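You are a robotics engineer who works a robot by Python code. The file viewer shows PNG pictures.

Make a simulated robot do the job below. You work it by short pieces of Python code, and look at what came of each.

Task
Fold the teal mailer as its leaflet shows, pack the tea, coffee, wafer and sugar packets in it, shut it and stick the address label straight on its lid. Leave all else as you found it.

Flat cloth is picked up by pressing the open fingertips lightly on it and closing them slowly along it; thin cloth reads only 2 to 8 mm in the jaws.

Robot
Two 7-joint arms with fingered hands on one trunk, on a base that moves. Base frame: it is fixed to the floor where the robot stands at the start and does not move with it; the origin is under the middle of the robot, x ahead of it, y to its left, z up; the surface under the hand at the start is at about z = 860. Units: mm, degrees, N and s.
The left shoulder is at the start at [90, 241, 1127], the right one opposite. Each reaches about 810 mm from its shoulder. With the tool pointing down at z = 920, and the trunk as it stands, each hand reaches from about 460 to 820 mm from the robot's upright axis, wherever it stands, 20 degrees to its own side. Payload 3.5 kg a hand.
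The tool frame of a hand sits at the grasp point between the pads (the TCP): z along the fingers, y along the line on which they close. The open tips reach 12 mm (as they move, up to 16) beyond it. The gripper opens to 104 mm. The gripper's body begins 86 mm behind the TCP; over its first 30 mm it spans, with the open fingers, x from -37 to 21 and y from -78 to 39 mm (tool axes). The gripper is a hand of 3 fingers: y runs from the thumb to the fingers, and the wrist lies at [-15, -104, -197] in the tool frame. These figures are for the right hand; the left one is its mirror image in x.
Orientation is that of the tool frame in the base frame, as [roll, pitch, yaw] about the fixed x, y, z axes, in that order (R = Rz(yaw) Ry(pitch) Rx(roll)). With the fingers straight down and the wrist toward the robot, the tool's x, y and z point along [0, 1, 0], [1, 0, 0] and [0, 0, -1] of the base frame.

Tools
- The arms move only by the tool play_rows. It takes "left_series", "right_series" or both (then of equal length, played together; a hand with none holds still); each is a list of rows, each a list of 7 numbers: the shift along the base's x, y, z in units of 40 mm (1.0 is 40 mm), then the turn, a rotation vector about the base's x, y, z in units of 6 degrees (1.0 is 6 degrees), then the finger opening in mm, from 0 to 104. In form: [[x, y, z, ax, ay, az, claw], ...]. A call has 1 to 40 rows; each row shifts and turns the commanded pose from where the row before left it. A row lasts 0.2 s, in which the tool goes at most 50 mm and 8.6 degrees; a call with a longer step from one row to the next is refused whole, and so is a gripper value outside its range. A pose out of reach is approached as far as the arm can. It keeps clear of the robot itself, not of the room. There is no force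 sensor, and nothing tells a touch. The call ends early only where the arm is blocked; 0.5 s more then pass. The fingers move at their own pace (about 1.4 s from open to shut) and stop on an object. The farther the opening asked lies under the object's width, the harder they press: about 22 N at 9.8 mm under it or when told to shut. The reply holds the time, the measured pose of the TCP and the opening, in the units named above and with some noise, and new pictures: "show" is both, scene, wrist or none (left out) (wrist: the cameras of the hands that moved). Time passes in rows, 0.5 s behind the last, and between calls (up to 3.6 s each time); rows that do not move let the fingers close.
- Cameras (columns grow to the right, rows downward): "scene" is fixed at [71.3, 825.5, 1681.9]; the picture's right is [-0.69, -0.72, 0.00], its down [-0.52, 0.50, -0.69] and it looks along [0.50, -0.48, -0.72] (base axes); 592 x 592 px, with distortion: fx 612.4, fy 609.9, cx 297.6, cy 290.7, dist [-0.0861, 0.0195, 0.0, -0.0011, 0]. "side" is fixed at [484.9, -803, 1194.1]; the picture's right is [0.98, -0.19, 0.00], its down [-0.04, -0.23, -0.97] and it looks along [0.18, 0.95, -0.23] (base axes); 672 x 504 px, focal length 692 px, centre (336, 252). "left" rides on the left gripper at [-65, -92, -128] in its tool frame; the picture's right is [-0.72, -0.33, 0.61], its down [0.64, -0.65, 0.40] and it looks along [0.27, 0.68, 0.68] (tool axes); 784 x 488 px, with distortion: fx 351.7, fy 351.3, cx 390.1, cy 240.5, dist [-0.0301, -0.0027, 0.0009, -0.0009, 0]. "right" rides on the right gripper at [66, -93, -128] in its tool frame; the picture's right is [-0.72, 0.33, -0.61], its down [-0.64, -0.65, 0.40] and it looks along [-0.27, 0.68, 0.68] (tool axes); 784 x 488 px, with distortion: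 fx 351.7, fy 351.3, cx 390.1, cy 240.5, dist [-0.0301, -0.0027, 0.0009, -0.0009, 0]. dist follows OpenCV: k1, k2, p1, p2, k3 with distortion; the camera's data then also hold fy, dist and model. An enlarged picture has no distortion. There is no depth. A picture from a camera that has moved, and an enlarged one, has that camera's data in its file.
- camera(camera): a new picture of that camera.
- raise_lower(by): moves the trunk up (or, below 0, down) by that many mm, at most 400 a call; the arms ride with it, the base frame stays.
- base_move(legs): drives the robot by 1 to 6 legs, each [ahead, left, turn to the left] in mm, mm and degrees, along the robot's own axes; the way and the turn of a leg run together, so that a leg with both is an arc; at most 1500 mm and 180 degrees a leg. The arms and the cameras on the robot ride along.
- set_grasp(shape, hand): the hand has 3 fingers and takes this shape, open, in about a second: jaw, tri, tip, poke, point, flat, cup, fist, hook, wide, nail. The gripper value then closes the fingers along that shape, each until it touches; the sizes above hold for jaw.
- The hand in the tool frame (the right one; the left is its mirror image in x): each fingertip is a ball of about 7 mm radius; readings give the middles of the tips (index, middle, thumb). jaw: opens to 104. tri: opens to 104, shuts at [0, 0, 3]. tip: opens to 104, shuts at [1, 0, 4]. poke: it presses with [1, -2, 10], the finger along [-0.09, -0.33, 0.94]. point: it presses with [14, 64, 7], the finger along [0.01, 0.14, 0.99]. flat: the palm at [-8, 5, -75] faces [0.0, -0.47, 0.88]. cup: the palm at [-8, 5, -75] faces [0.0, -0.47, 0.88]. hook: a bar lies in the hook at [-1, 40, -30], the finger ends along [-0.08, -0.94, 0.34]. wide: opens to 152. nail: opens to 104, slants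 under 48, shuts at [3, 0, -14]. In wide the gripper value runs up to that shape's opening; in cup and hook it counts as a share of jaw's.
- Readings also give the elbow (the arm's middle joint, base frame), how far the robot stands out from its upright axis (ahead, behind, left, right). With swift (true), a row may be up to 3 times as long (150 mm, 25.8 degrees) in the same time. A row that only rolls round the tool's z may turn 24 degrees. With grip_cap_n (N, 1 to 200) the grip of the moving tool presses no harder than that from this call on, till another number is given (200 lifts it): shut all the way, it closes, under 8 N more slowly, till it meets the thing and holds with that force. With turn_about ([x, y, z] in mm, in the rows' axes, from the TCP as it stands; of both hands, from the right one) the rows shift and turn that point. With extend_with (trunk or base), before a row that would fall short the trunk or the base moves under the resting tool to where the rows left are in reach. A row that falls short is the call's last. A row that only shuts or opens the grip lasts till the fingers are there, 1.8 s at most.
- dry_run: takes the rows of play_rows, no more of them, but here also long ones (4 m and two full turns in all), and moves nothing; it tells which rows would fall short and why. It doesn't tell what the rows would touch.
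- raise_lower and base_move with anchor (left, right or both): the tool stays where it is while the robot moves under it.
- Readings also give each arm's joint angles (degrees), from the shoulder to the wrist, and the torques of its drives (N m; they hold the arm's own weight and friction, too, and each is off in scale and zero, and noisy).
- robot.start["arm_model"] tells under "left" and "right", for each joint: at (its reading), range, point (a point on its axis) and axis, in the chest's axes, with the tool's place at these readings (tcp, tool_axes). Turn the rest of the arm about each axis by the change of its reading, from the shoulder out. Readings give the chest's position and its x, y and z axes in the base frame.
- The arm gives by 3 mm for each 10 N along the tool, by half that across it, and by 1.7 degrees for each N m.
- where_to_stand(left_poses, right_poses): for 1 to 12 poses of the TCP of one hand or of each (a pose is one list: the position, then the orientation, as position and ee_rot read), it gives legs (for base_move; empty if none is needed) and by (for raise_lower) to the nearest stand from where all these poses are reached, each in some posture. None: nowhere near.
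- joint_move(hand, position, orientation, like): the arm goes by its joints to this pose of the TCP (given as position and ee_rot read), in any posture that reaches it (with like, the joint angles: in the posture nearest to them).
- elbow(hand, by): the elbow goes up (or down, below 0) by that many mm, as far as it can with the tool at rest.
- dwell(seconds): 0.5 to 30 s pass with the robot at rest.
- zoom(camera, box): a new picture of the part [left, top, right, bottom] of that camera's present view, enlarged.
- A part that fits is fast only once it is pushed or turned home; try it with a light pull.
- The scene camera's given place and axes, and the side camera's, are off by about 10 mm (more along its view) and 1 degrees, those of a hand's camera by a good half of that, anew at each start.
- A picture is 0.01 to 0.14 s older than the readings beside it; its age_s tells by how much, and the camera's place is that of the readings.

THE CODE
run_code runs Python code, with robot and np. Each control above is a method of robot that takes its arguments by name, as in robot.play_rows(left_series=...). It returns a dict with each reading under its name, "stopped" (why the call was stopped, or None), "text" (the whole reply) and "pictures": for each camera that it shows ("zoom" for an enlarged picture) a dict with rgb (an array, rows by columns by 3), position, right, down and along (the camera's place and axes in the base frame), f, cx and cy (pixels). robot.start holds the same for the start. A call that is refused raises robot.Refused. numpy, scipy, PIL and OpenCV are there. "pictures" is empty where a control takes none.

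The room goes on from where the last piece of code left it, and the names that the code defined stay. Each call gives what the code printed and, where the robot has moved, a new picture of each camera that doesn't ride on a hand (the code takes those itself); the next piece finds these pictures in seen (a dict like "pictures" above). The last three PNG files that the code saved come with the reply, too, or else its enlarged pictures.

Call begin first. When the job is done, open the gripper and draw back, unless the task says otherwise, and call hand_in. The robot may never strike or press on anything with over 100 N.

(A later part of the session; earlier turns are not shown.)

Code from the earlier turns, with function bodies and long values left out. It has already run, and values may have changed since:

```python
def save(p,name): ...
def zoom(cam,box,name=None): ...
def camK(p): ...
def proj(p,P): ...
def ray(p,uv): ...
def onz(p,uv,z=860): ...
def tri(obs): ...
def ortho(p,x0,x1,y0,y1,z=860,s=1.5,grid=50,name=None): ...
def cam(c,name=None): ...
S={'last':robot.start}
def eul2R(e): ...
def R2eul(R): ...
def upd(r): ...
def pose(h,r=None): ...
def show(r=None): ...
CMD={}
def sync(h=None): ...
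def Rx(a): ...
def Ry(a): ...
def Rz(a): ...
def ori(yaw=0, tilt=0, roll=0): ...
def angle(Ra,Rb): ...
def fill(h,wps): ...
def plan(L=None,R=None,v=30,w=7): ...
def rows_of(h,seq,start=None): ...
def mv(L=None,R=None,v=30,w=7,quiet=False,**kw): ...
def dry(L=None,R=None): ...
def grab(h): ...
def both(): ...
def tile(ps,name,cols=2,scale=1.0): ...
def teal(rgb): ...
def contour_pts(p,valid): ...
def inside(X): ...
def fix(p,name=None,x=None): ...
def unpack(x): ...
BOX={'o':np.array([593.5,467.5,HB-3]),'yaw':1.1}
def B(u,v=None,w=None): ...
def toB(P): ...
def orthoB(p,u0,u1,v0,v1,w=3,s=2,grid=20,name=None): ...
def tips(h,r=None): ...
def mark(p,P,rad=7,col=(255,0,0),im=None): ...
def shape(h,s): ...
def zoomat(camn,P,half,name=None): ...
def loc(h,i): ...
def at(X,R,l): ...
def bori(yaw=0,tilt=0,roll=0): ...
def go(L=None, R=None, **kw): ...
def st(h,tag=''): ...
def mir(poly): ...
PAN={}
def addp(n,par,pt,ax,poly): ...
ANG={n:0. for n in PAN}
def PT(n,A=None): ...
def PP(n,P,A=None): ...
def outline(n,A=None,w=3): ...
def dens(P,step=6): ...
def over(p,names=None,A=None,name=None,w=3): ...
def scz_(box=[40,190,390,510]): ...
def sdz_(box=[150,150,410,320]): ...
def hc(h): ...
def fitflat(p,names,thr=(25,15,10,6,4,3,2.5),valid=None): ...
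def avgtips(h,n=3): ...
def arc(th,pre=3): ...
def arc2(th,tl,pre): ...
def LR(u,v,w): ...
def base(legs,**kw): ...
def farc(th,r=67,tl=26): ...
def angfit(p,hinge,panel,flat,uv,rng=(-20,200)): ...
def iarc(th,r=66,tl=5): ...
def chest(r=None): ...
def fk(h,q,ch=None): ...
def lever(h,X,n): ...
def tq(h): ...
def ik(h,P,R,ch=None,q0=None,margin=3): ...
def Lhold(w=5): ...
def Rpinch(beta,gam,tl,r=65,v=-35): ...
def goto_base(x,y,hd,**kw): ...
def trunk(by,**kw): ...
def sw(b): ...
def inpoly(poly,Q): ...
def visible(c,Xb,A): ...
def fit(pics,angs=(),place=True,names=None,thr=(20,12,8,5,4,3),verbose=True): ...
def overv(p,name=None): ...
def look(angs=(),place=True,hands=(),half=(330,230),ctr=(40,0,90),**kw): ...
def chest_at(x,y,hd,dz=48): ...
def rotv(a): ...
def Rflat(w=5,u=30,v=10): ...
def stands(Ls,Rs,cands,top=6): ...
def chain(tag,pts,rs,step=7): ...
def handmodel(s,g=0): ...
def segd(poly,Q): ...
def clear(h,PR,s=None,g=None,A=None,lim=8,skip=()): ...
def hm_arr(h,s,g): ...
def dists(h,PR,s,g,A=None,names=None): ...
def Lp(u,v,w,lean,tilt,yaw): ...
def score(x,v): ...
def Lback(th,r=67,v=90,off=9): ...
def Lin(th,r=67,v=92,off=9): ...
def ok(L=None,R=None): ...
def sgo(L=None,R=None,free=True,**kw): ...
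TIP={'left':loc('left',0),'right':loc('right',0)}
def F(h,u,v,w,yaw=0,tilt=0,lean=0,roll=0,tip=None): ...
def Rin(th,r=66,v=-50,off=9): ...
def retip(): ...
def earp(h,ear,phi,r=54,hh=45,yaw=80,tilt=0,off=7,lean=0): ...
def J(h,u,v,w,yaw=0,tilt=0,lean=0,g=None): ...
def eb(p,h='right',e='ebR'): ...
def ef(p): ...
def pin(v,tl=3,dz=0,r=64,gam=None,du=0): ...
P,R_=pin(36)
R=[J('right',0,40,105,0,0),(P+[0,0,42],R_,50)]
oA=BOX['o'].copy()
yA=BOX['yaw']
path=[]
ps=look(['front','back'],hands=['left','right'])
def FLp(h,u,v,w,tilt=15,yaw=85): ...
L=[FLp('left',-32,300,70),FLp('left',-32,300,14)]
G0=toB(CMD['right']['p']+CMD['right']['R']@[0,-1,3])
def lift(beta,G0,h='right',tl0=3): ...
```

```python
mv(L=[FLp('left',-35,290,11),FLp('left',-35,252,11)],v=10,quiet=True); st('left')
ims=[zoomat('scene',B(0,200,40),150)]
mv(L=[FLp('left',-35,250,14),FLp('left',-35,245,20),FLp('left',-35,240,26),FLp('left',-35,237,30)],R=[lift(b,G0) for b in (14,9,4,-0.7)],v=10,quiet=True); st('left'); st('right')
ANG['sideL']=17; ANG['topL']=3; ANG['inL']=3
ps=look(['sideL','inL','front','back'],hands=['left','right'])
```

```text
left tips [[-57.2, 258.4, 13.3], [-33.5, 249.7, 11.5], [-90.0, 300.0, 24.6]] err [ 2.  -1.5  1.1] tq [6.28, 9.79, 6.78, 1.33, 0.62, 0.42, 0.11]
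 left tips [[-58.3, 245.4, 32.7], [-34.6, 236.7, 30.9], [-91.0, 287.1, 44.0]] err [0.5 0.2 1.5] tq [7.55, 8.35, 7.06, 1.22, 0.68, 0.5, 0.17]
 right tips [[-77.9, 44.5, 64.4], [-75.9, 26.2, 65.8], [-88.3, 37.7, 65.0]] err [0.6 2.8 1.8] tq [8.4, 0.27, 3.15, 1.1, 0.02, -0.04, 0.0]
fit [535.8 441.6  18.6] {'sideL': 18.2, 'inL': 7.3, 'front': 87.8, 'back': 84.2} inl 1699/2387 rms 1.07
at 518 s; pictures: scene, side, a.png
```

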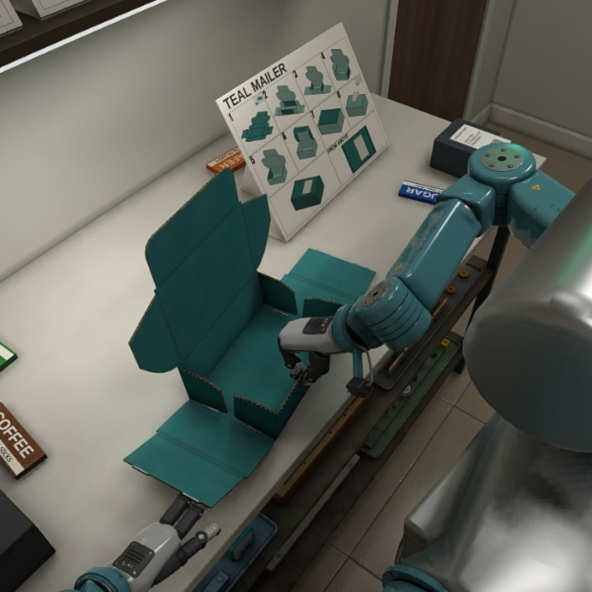

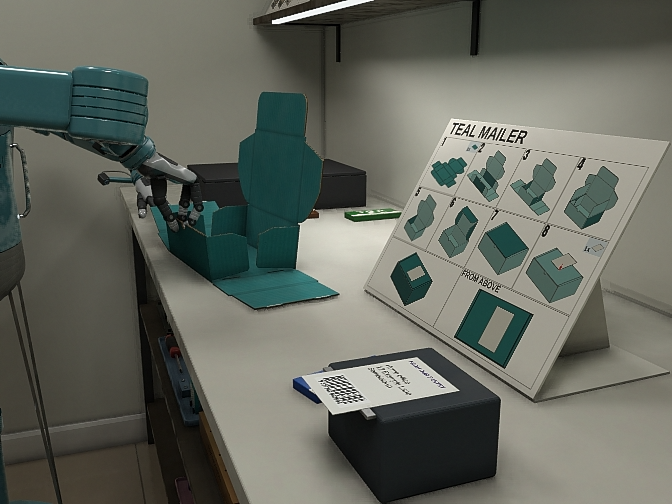

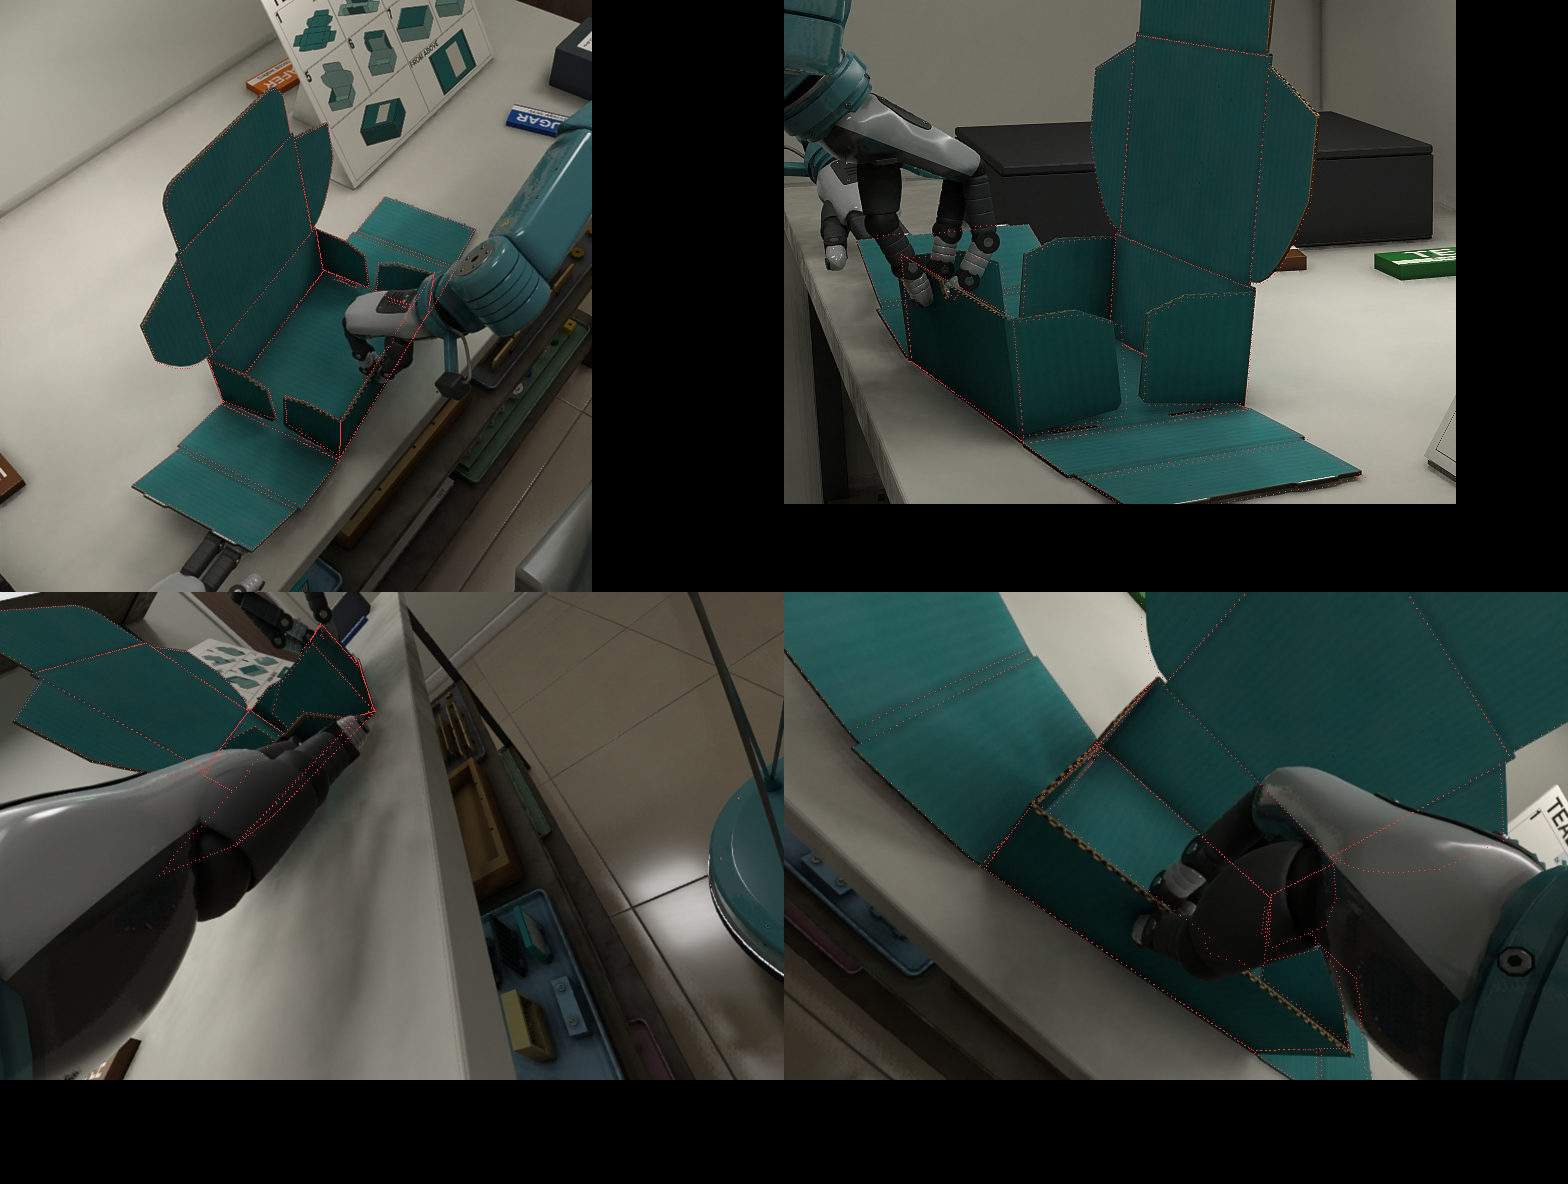

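```python
mv(R=[(None,None,46)],grip_cap_n=200,quiet=True)
sync('right'); pr=CMD['right']['p']
R=[(pr+[0,0,42],None),J('right',-5,-45,110,0,0,g=104),J('right',-5,-45,108,0,0),J('right',0,-45,24,0,0)]
for e in R[1:]: print(clear('right',e,g=104,lim=8))
sgo(R=R,v=20,quiet=True); sgo(R=[J('right',0,-45,3,0,0)],v=4,quiet=True); st('right')
ps=look(['sideL','inL','front','back'],hands=['left','right'])
def sidep(h,th,r,u=-15,tilt=15,off=9):
    sg=1 if h=='left' else -1; t=np.radians(th)
    return FLp(h,u,sg*(118+r*np.cos(t)+off*np.sin(t)),1.5+r*np.sin(t)-off*np.cos(t),tilt)
for th,r,tl in [(20,118,15),(28,100,15),(36,80,15),(45,66,12),(60,66,8),(75,66,5),(90,66,5)]:
    print(th,clear('left',sidep('left',th,r,tilt=tl),A={'sideL':th,'inL':10,'topL':5},lim=5))
```

```text
mid-back:6
 right tips [[56.7, -38.5, 9.0], [60.8, -54.9, 9.1], [-55.8, -44.6, 9.0]] err [2.  1.3 8.9] tq [5.67, 0.98, 0.74, 0.43, 0.8, -0.17, 0.1]
fit [537.9 439.2  18.5] {'sideL': 16.7, 'inL': 10.1, 'front': 86.6, 'back': 84.6} inl 1574/2241 rms 1.13
20 
28 
36 
45 
60 
75 
90 Mtip-sideL:4
at 528 s; pictures: scene, side, a.png
```

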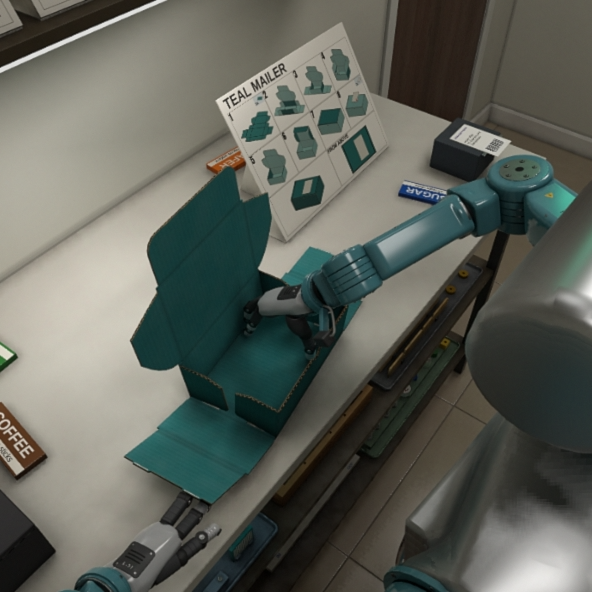

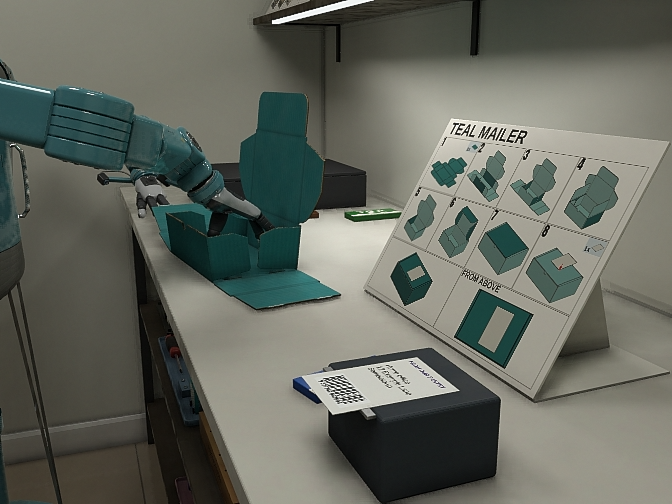

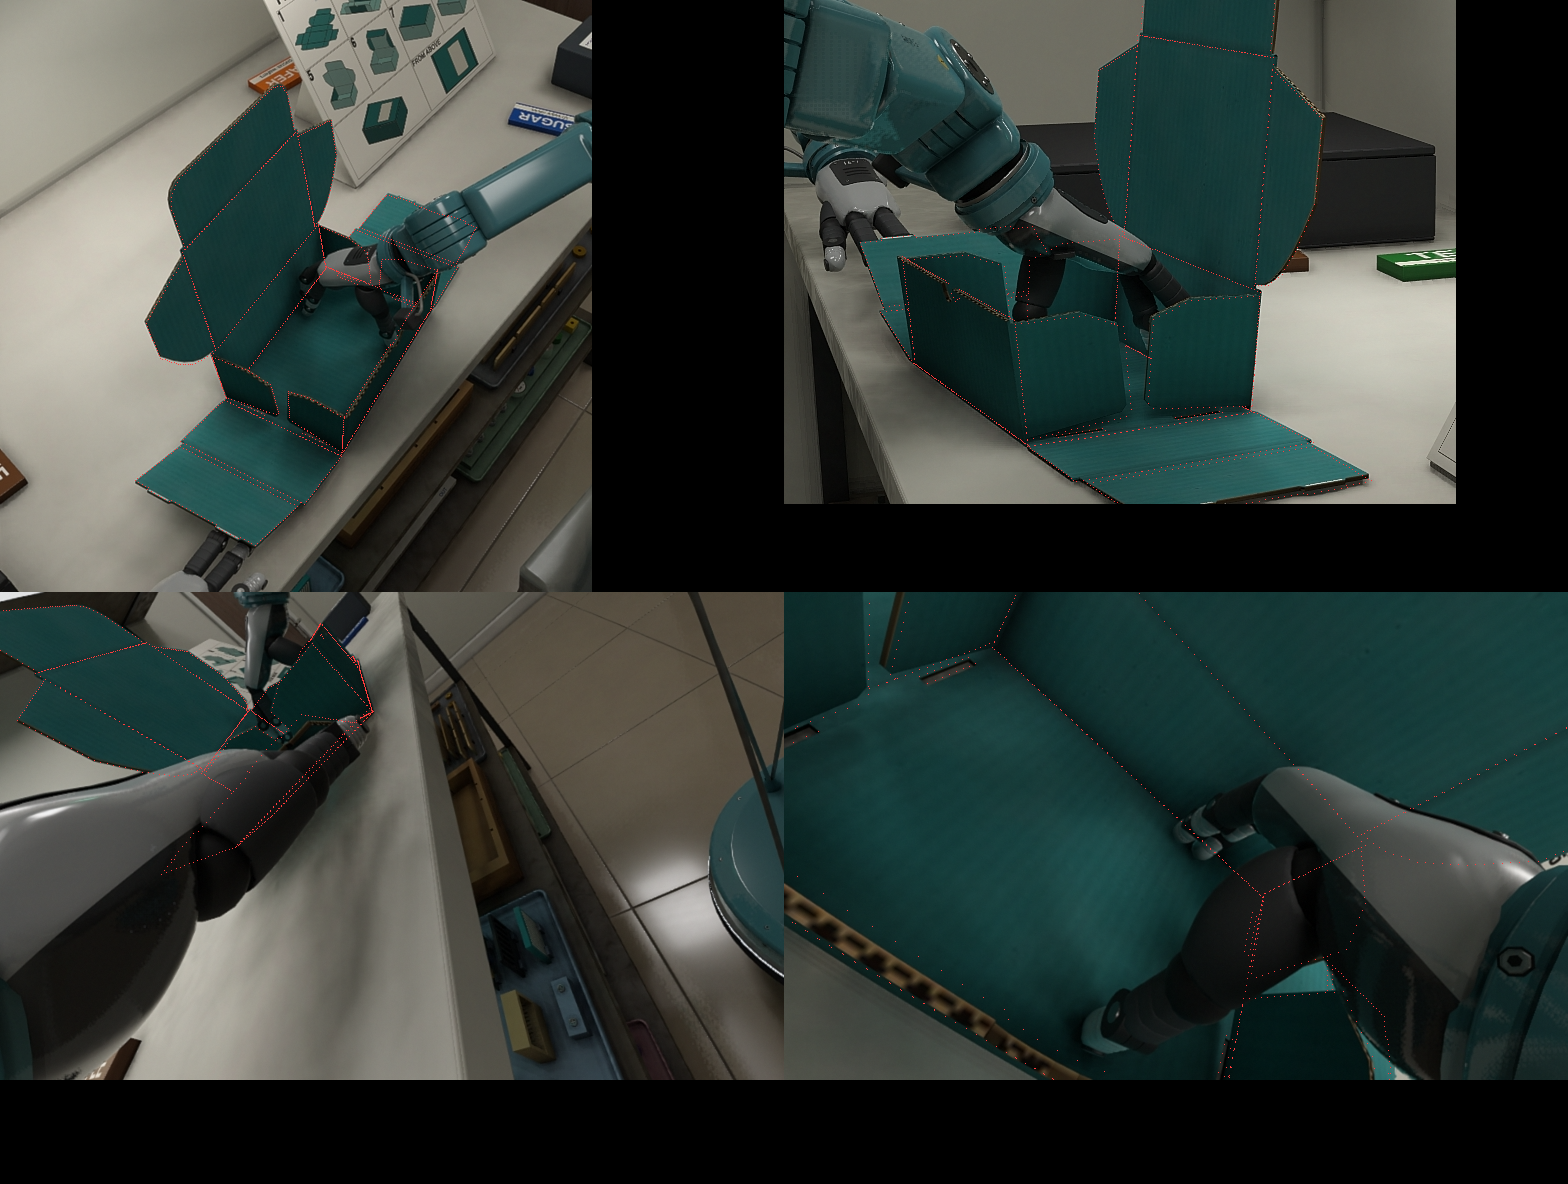

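```python
print(BOX, ANG)
show()
look(['sideL','inL'],hands=['left','right'])
```

```text
{'o': array([537.9, 439.2, 861. ]), 'yaw': np.float64(18.48498120007883)} {'base': 0.0, 'front': np.float64(86.6269153393267), 'back': np.float64(84.5922121449786), 'lid': np.float64(-0.7030733643860033), 'tuck': np.float64(-0.12689314532881069), 'ebL': np.float64(93.25009357764316), 'efL': np.float64(95.30530906655282), 'dustL': 0.0, 'sideL': np.float64(16.668889512736513), 'topL': 3, 'inL': np.float64(10.108724990094004), 'ebR': np.float64(94.20278236456565), 'efR': np.float64(93.9809629878915), 'dustR': 0, 'sideR': 0.0, 'topR': 0.0, 'inR': 0.0}
left [386.7, 741.6, 846.1] [165.5, -0.1, 22.0] gap 0.1 flat q [23.6, 77.8, -41.2, 115.5, 115.5, -37.3, -65.2] elb [108.0, 1008.9, 1105.1]
right [552.2, 400.2, 872.9] [178.6, 0.2, 108.7] gap 97.4 jaw q [88.5, 34.9, -98.6, 106.6, 41.4, -61.0, 69.8] elb [360.2, 95.5, 1126.5]
t 525.3 base [13.6, 474.8, 2.0] chest [66.0, 475.4, 1180.6] stopped None
fit [538.3 438.8  18.4] {'sideL': 16.9, 'inL': 8.4} inl 1587/2243 rms 1.12
at 532 s; pictures: a.png
```

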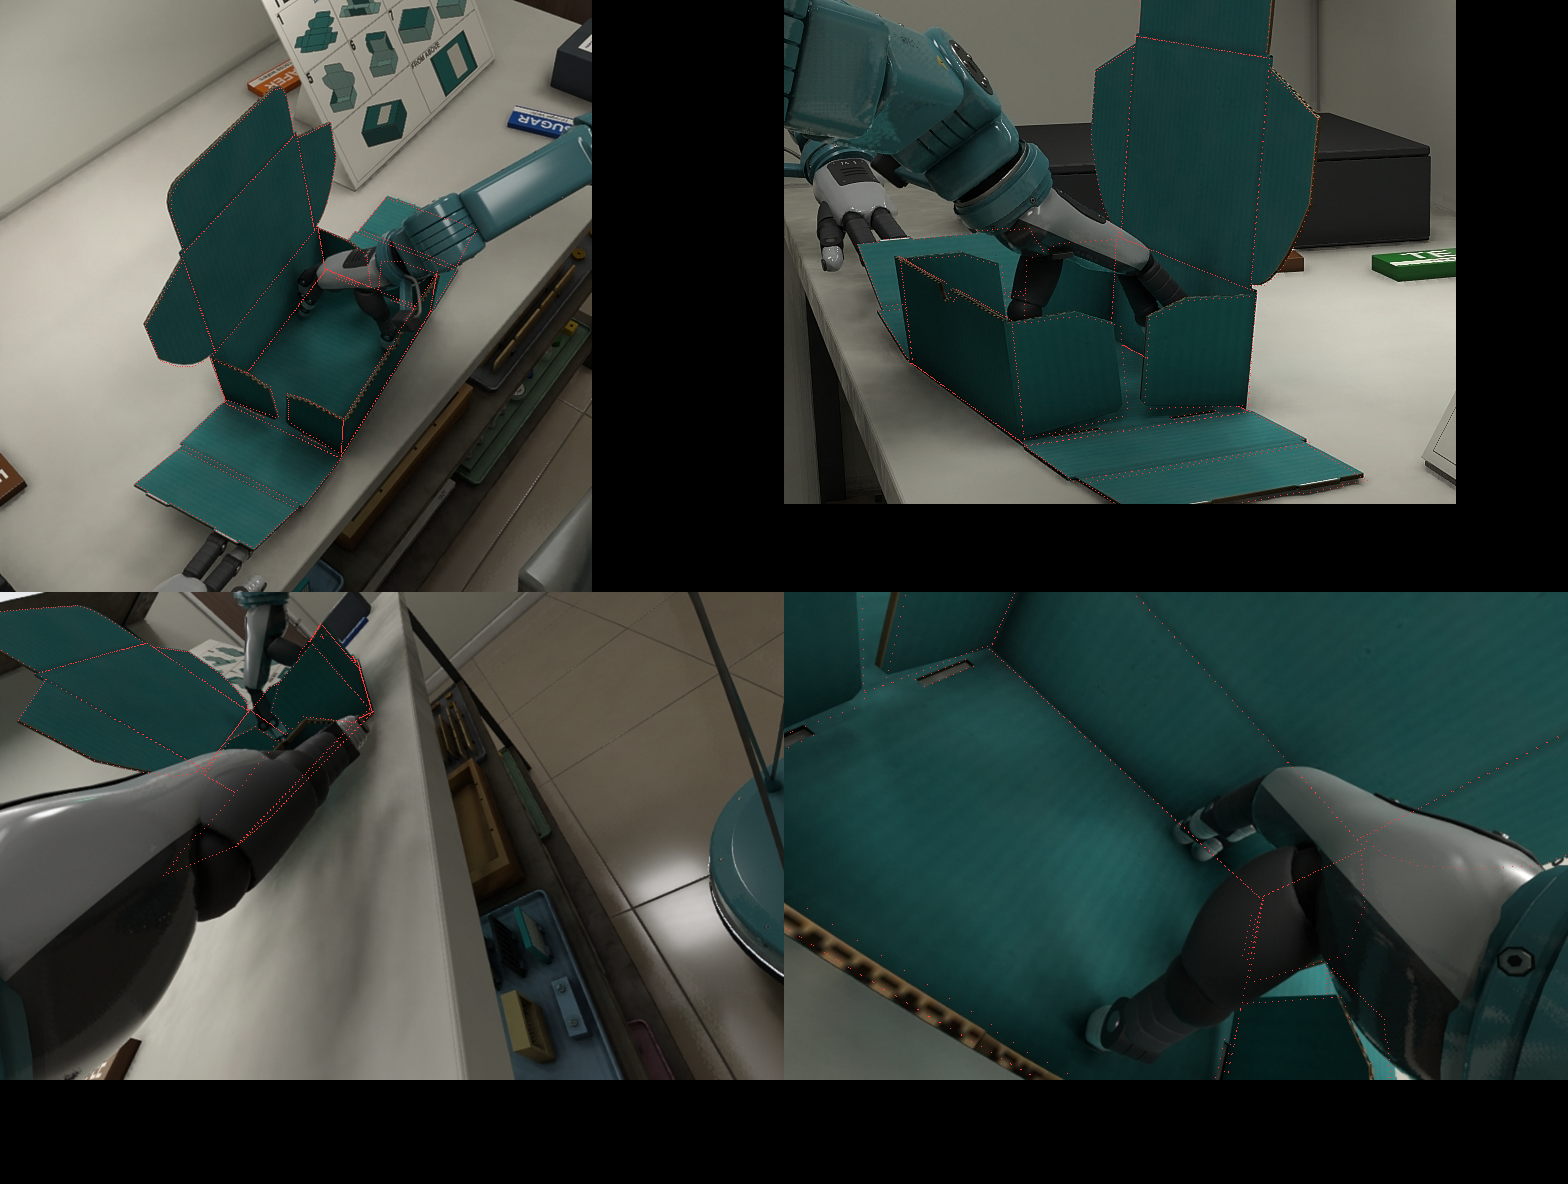

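```python
print(TIP)
wp=[sidep('left',th,r,tilt=tl) for th,r,tl in [(20,118,15),(28,100,15),(36,80,15),(45,66,12)]]
sgo(L=wp,free=False,v=15)
ANG['sideL']=45; ANG['inL']=3
look(['sideL','inL'],hands=['left'])
```

```text
{'left': array([ 10.8, 105.8, -19.1]), 'right': array([13.1, 62.9,  0.2])}
left [421.6 684.8 862.8] err [1.1 1.5 0.7] aerr 0.4 gap 0.1 q [38.3, 66.4, -48.3, 117.9, 91.3, -43.2, -36.9]
fit [538.  440.   18.4] {'sideL': 46.4, 'inL': 0.3} inl 1215/1919 rms 1.10
at 539 s; pictures: scene, side, a.png
```

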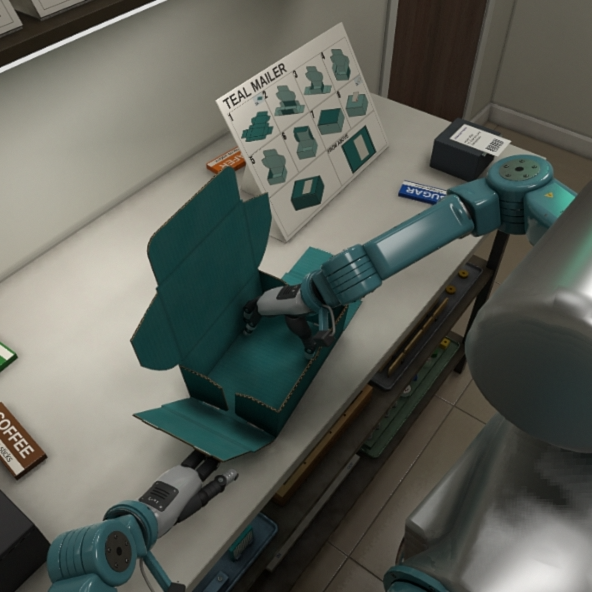

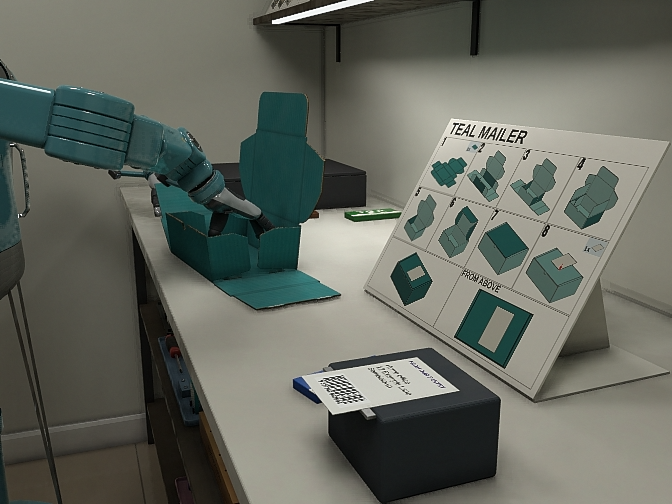

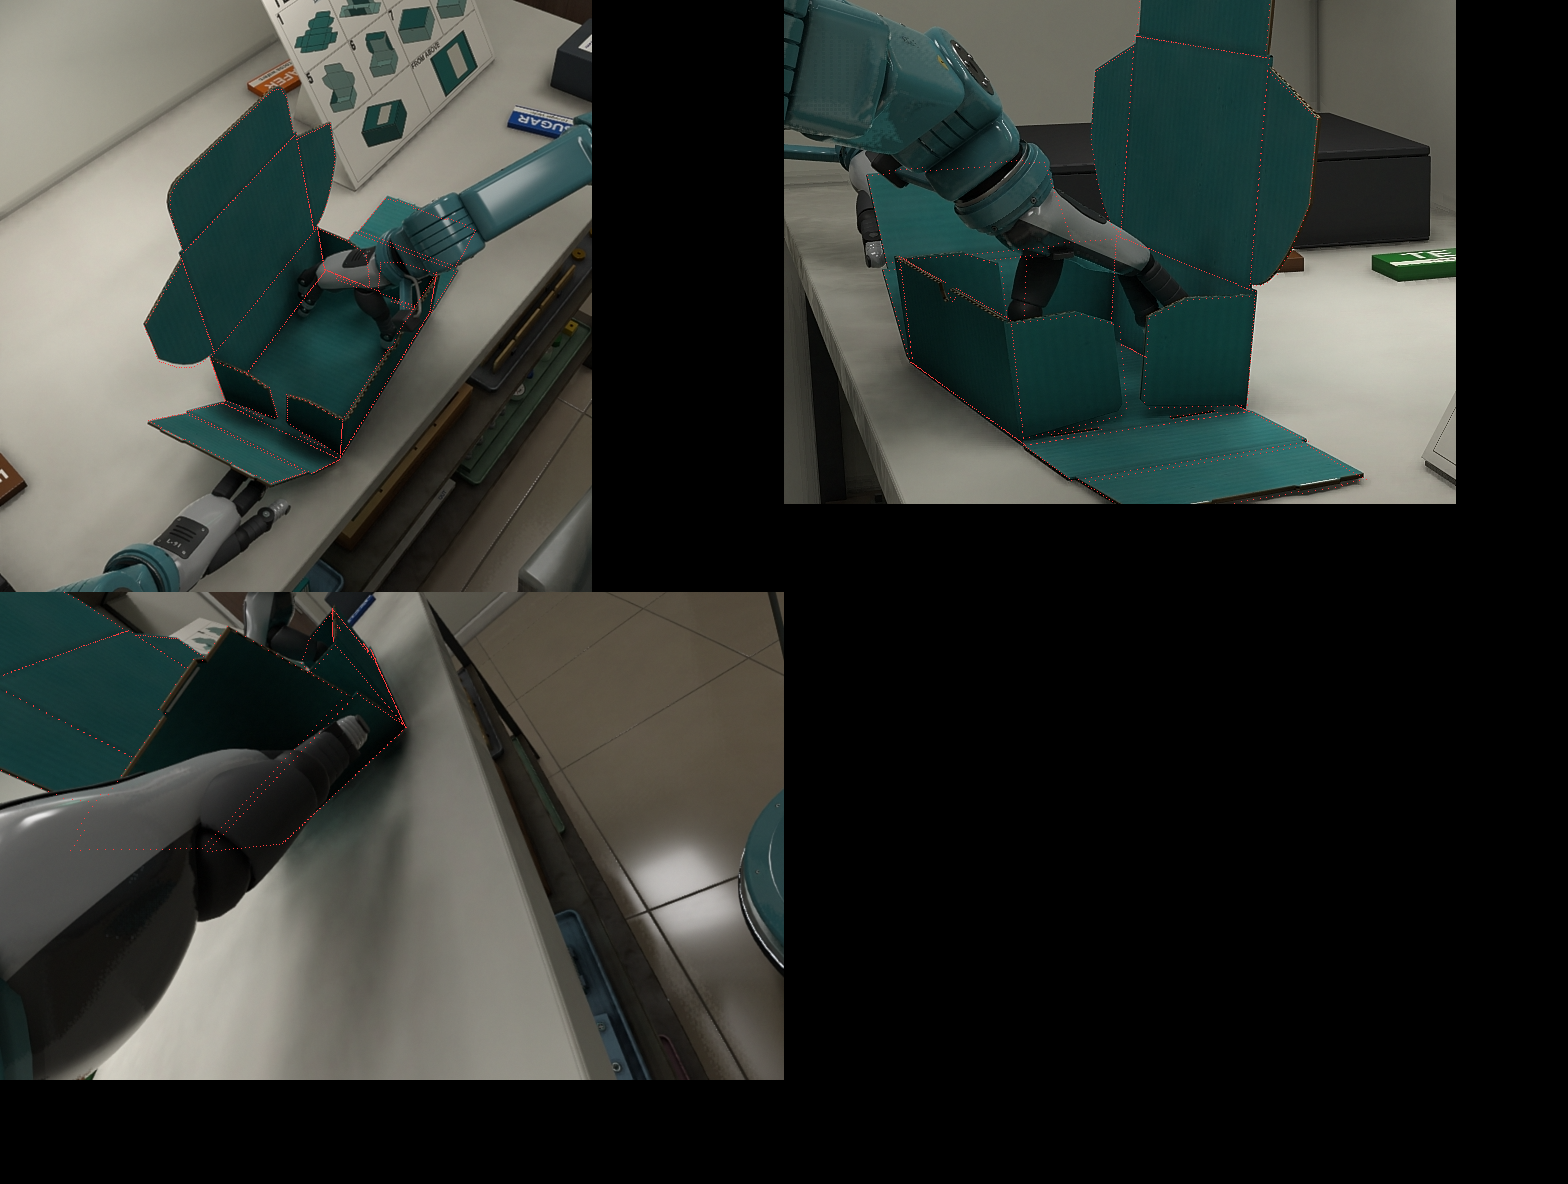

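```python
wp=[sidep('left',th,r,tilt=tl) for th,r,tl in [(60,66,8),(75,66,5),(90,66,5)]]
sgo(L=wp,free=False,v=12)
ANG['sideL']=89; ANG['inL']=0
look(['sideL','inL','front','back'],hands=['left','right'])
```

```text
left [433.  646.6 900.5] err [ 0.3 -0.2  0.2] aerr 0.6 gap 0.1 q [50.4, 57.3, -50.5, 121.5, 78.8, -58.8, -16.9]
fit [538.1 439.1  18.4] {'sideL': 88.5, 'inL': 1.6, 'front': 86.9, 'back': 84.5} inl 1277/1959 rms 1.17
at 546 s; pictures: scene, side, a.png
```

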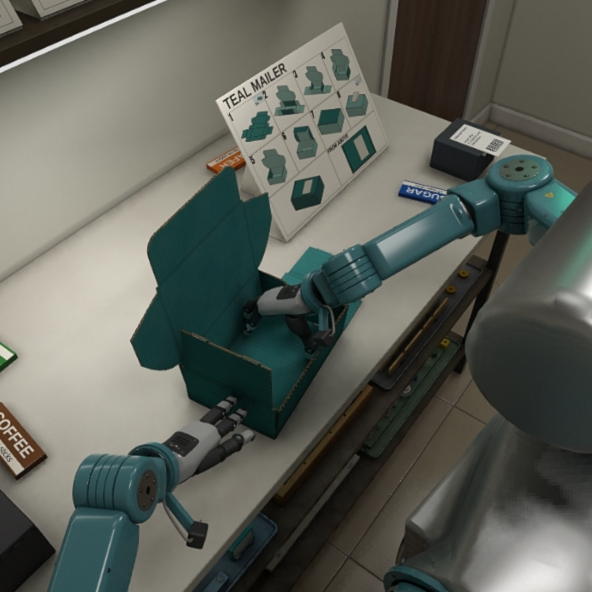

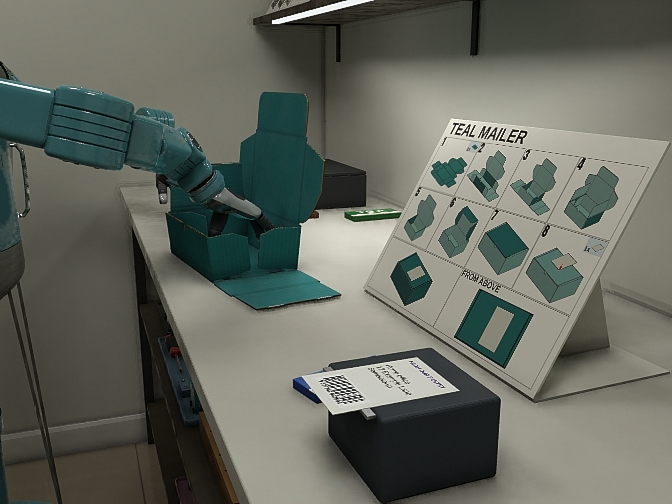

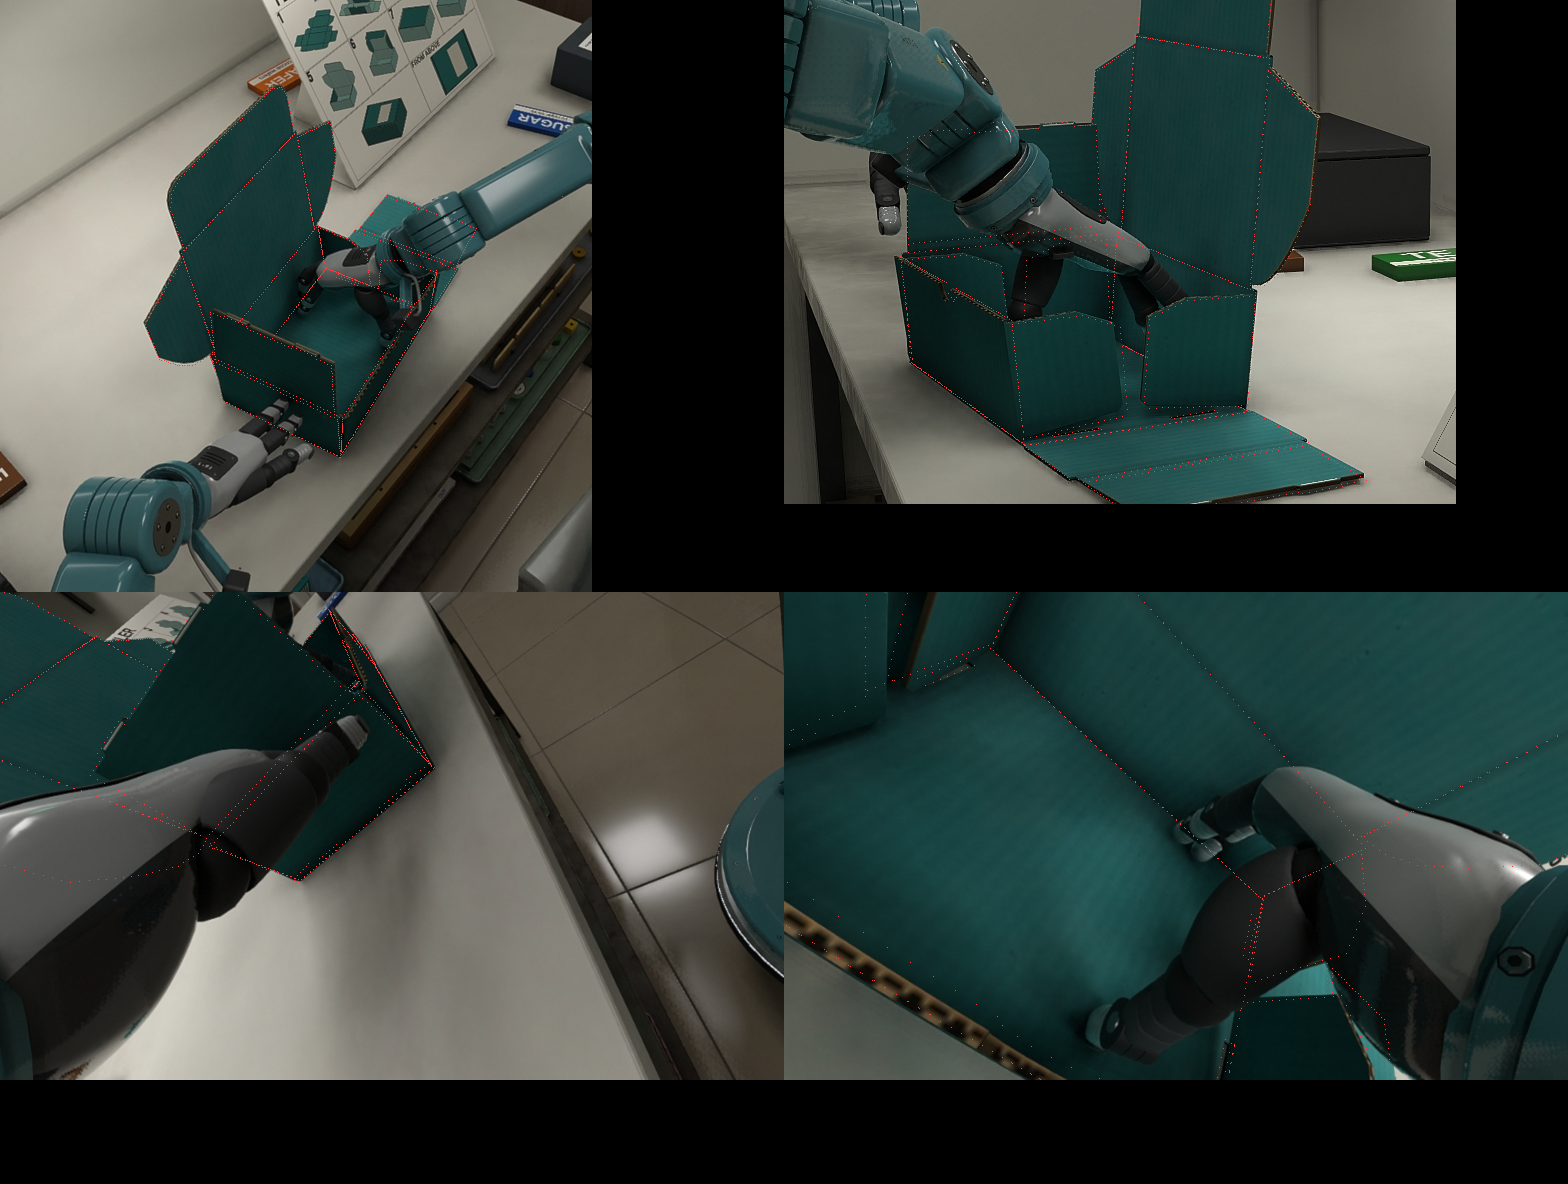

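```python
def rollp(h,phi,r=52,u=-12,tilt=5,off=9):
    sg=1 if h=='left' else -1; t=np.radians(phi)
    # two creases share the bend: pivot moves a little inward/up
    a=t/2; pv=118-6.5*np.sin(a); pw=81.5+6.5*np.cos(a)
    return FLp(h,u,sg*(pv-r*np.sin(t)+off*np.cos(t)),pw+r*np.cos(t)+off*np.sin(t),tilt)
for phi,tl in [(0,5),(20,5),(40,3),(60,0),(80,-3),(95,-8),(110,-15),(120,-20)]:
    p=rollp('left',phi,tilt=tl)
    print(phi,p[0],clear('left',p,A={'sideL':90,'topL':phi/2,'inL':phi/2}), ok([p],None))
print(PAN['inL']['poly'],PAN['topL']['poly'],PAN['sideL']['poly'])
```

```text
0 [435.6 646.8 972.8] Mtip-inL:4 True
20 [441.8 628.3 972.6] Mtip-inL:2 True
40 [447.2 611.8 969.6] Mtip-inL:0 True
60 [451.5 598.6 962.8] Mtip-inL:-1 Itip-inL:7 mid-inL:7 True
80 [454.3 589.8 951.8] Mtip-inL:-3 Itip-inL:3 mid-inL:5 True
95 [455.1 587.2 947.1] Mtip-inL:-4 Itip-inL:1 mid-inL:3 idx-inL:7 True
110 [455.2 587.  945.8] Mtip-inL:-4 Itip-inL:0 mid-inL:1 idx-inL:4 True
120 [455.  587.9 945.8] Mtip-inL:-5 Itip-inL:-1 mid-inL:0 idx-inL:3 True
[[-73.5 204.5]
 [-70.5 281. ]
 [-54.  281. ]
 [-53.  284. ]
 [-27.  284. ]
 [-26.  281. ]
 [ 26.  281. ]
 [ 27.  284. ]
 [ 53.  284. ]
 [ 54.  281. ]
 [ 70.5 281. ]
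 [ 73.5 204.5]] [[-73.5 198. ]
 [-73.5 204.5]
 [ 73.5 204.5]
 [ 73.5 198. ]] [[-77.5 118. ]
 [-77.5 198. ]
 [ 77.5 198. ]
 [ 77.5 118. ]]
at 551 s; pictures: scene, side
```

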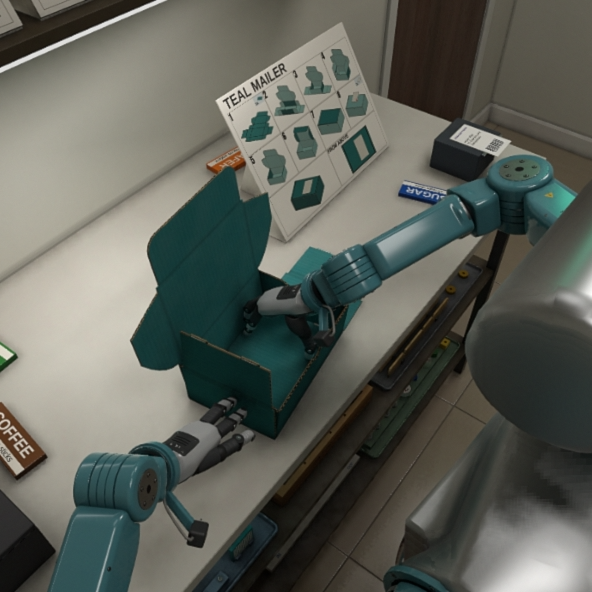

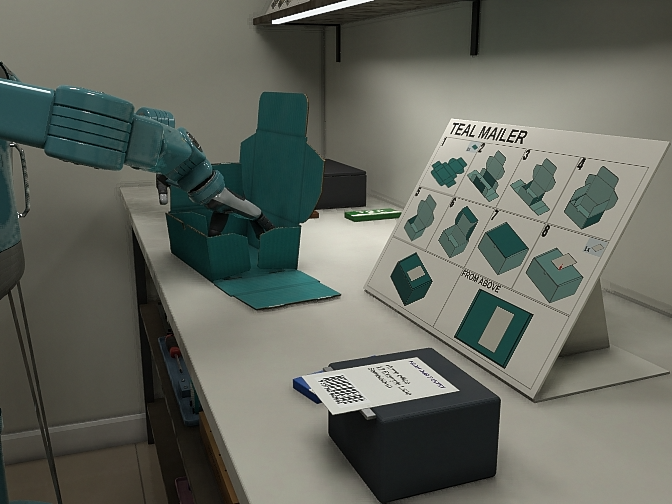

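```python
wp=[FLp('left',-14,130,80,5),rollp('left',0,tilt=5)]+[rollp('left',phi,tilt=tl) for phi,tl in [(20,5),(40,3),(60,0)]]
sgo(L=wp,free=False,v=12)
ANG.update(sideL=90,topL=30,inL=30)
ps=look(['sideL','topL','inL','front','back'],hands=['left','right'])
```

```text
left [450.8 598.  964.2] err [-0.7 -0.6  1.4] aerr 0.4 gap 0.1 q [65.4, 44.4, -52.6, 118.7, 77.6, -74.4, -4.6]
fit [538.2 439.1  18.4] {'sideL': 89.3, 'topL': 35.1, 'inL': 21.0, 'front': 86.7, 'back': 84.6} inl 1194/2035 rms 1.12
at 560 s; pictures: scene, side, a.png
```

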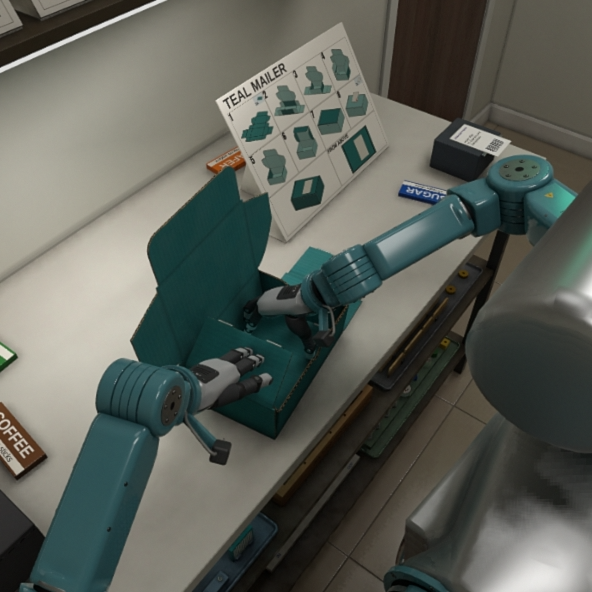

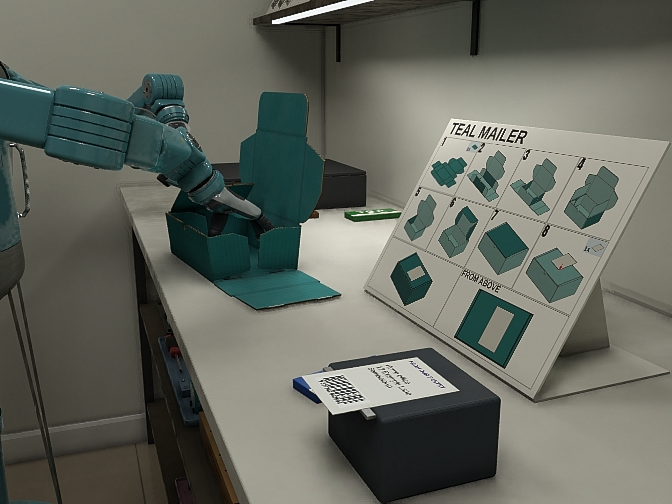

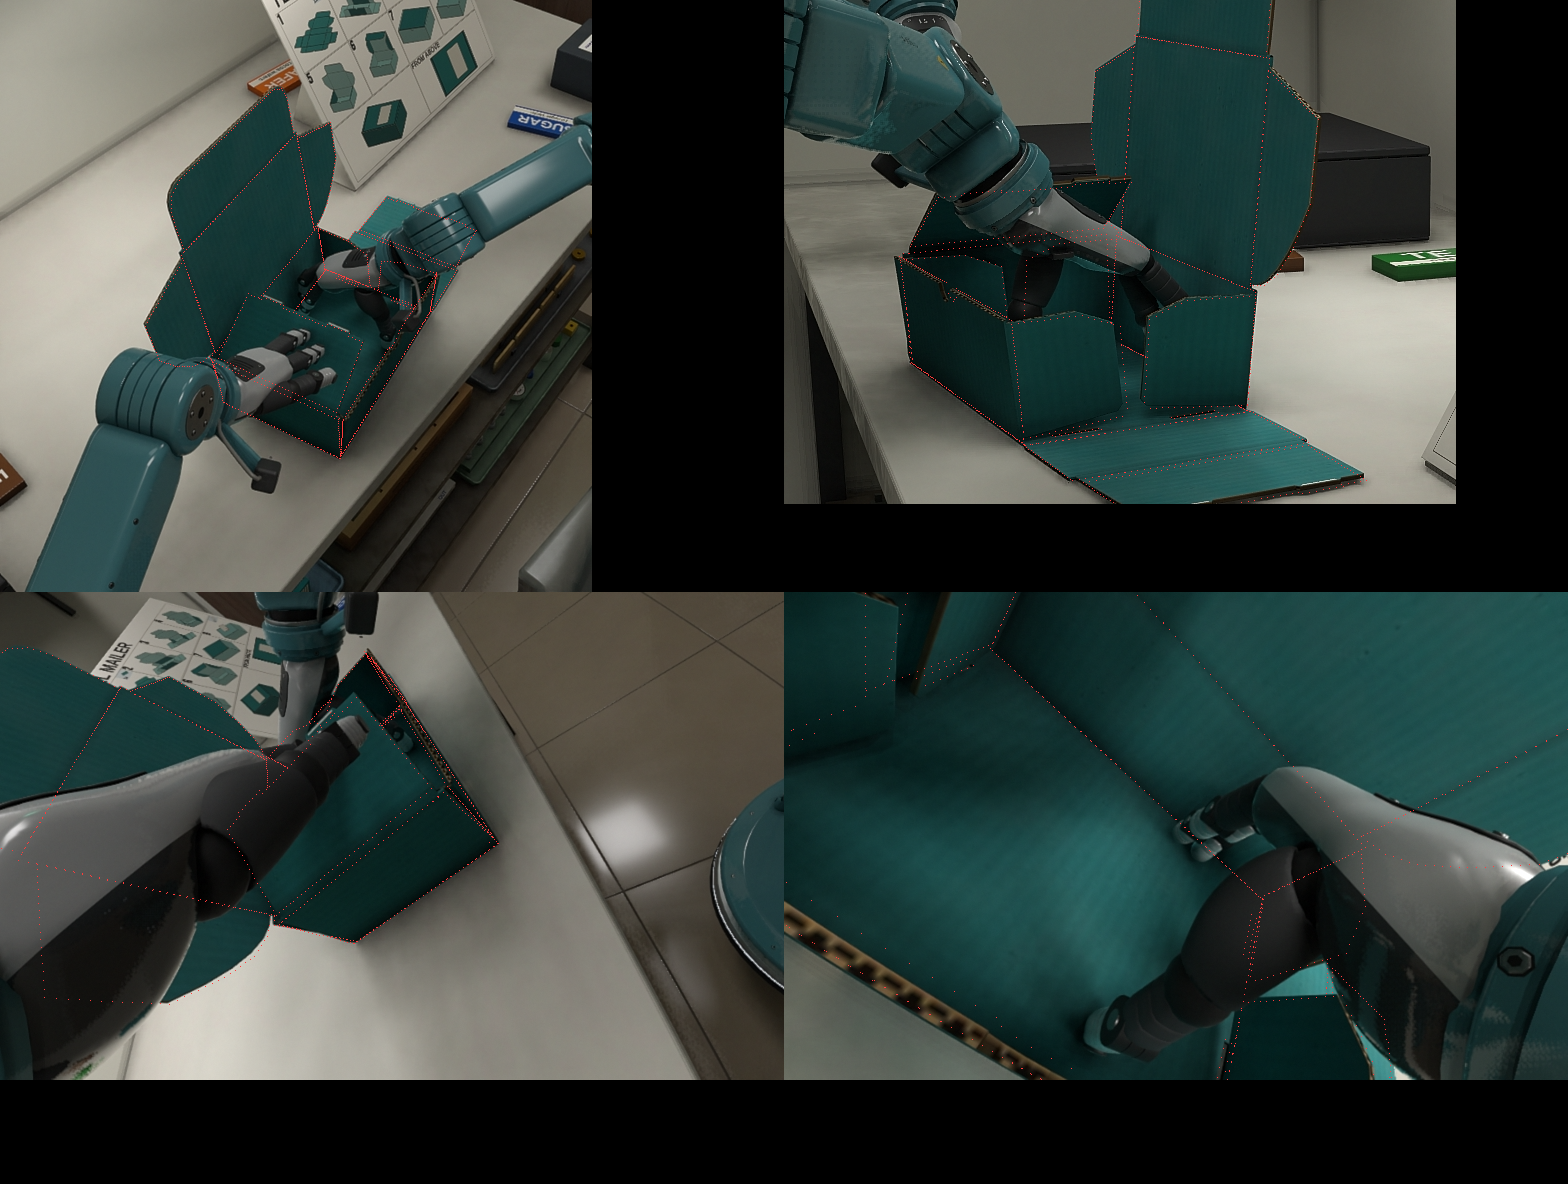

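```python
print(PAN['efL']['poly'],PAN['ebL']['poly'])
p=zoom('right',[0,0,260,220]); p=fix(p,'right')
ims=[]
for a,b in [(105,105),(110,110)]:
    A0=dict(ANG); ANG.update(efL=a,ebL=b); ims.append(overv(p)); ANG.update(A0)
ims.append(p['rgb'])
tile(ims,'a.png')
```

```text
[[ -80.   115.5]
 [ -80.   183. ]
 [ -84.   187. ]
 [-138.   187. ]
 [-150.   162. ]
 [-153.   115.5]] [[ 80.  115.5]
 [ 80.  183. ]
 [ 84.  187. ]
 [138.  187. ]
 [150.  162. ]
 [153.  115.5]]
at 562 s; pictures: a.png
```

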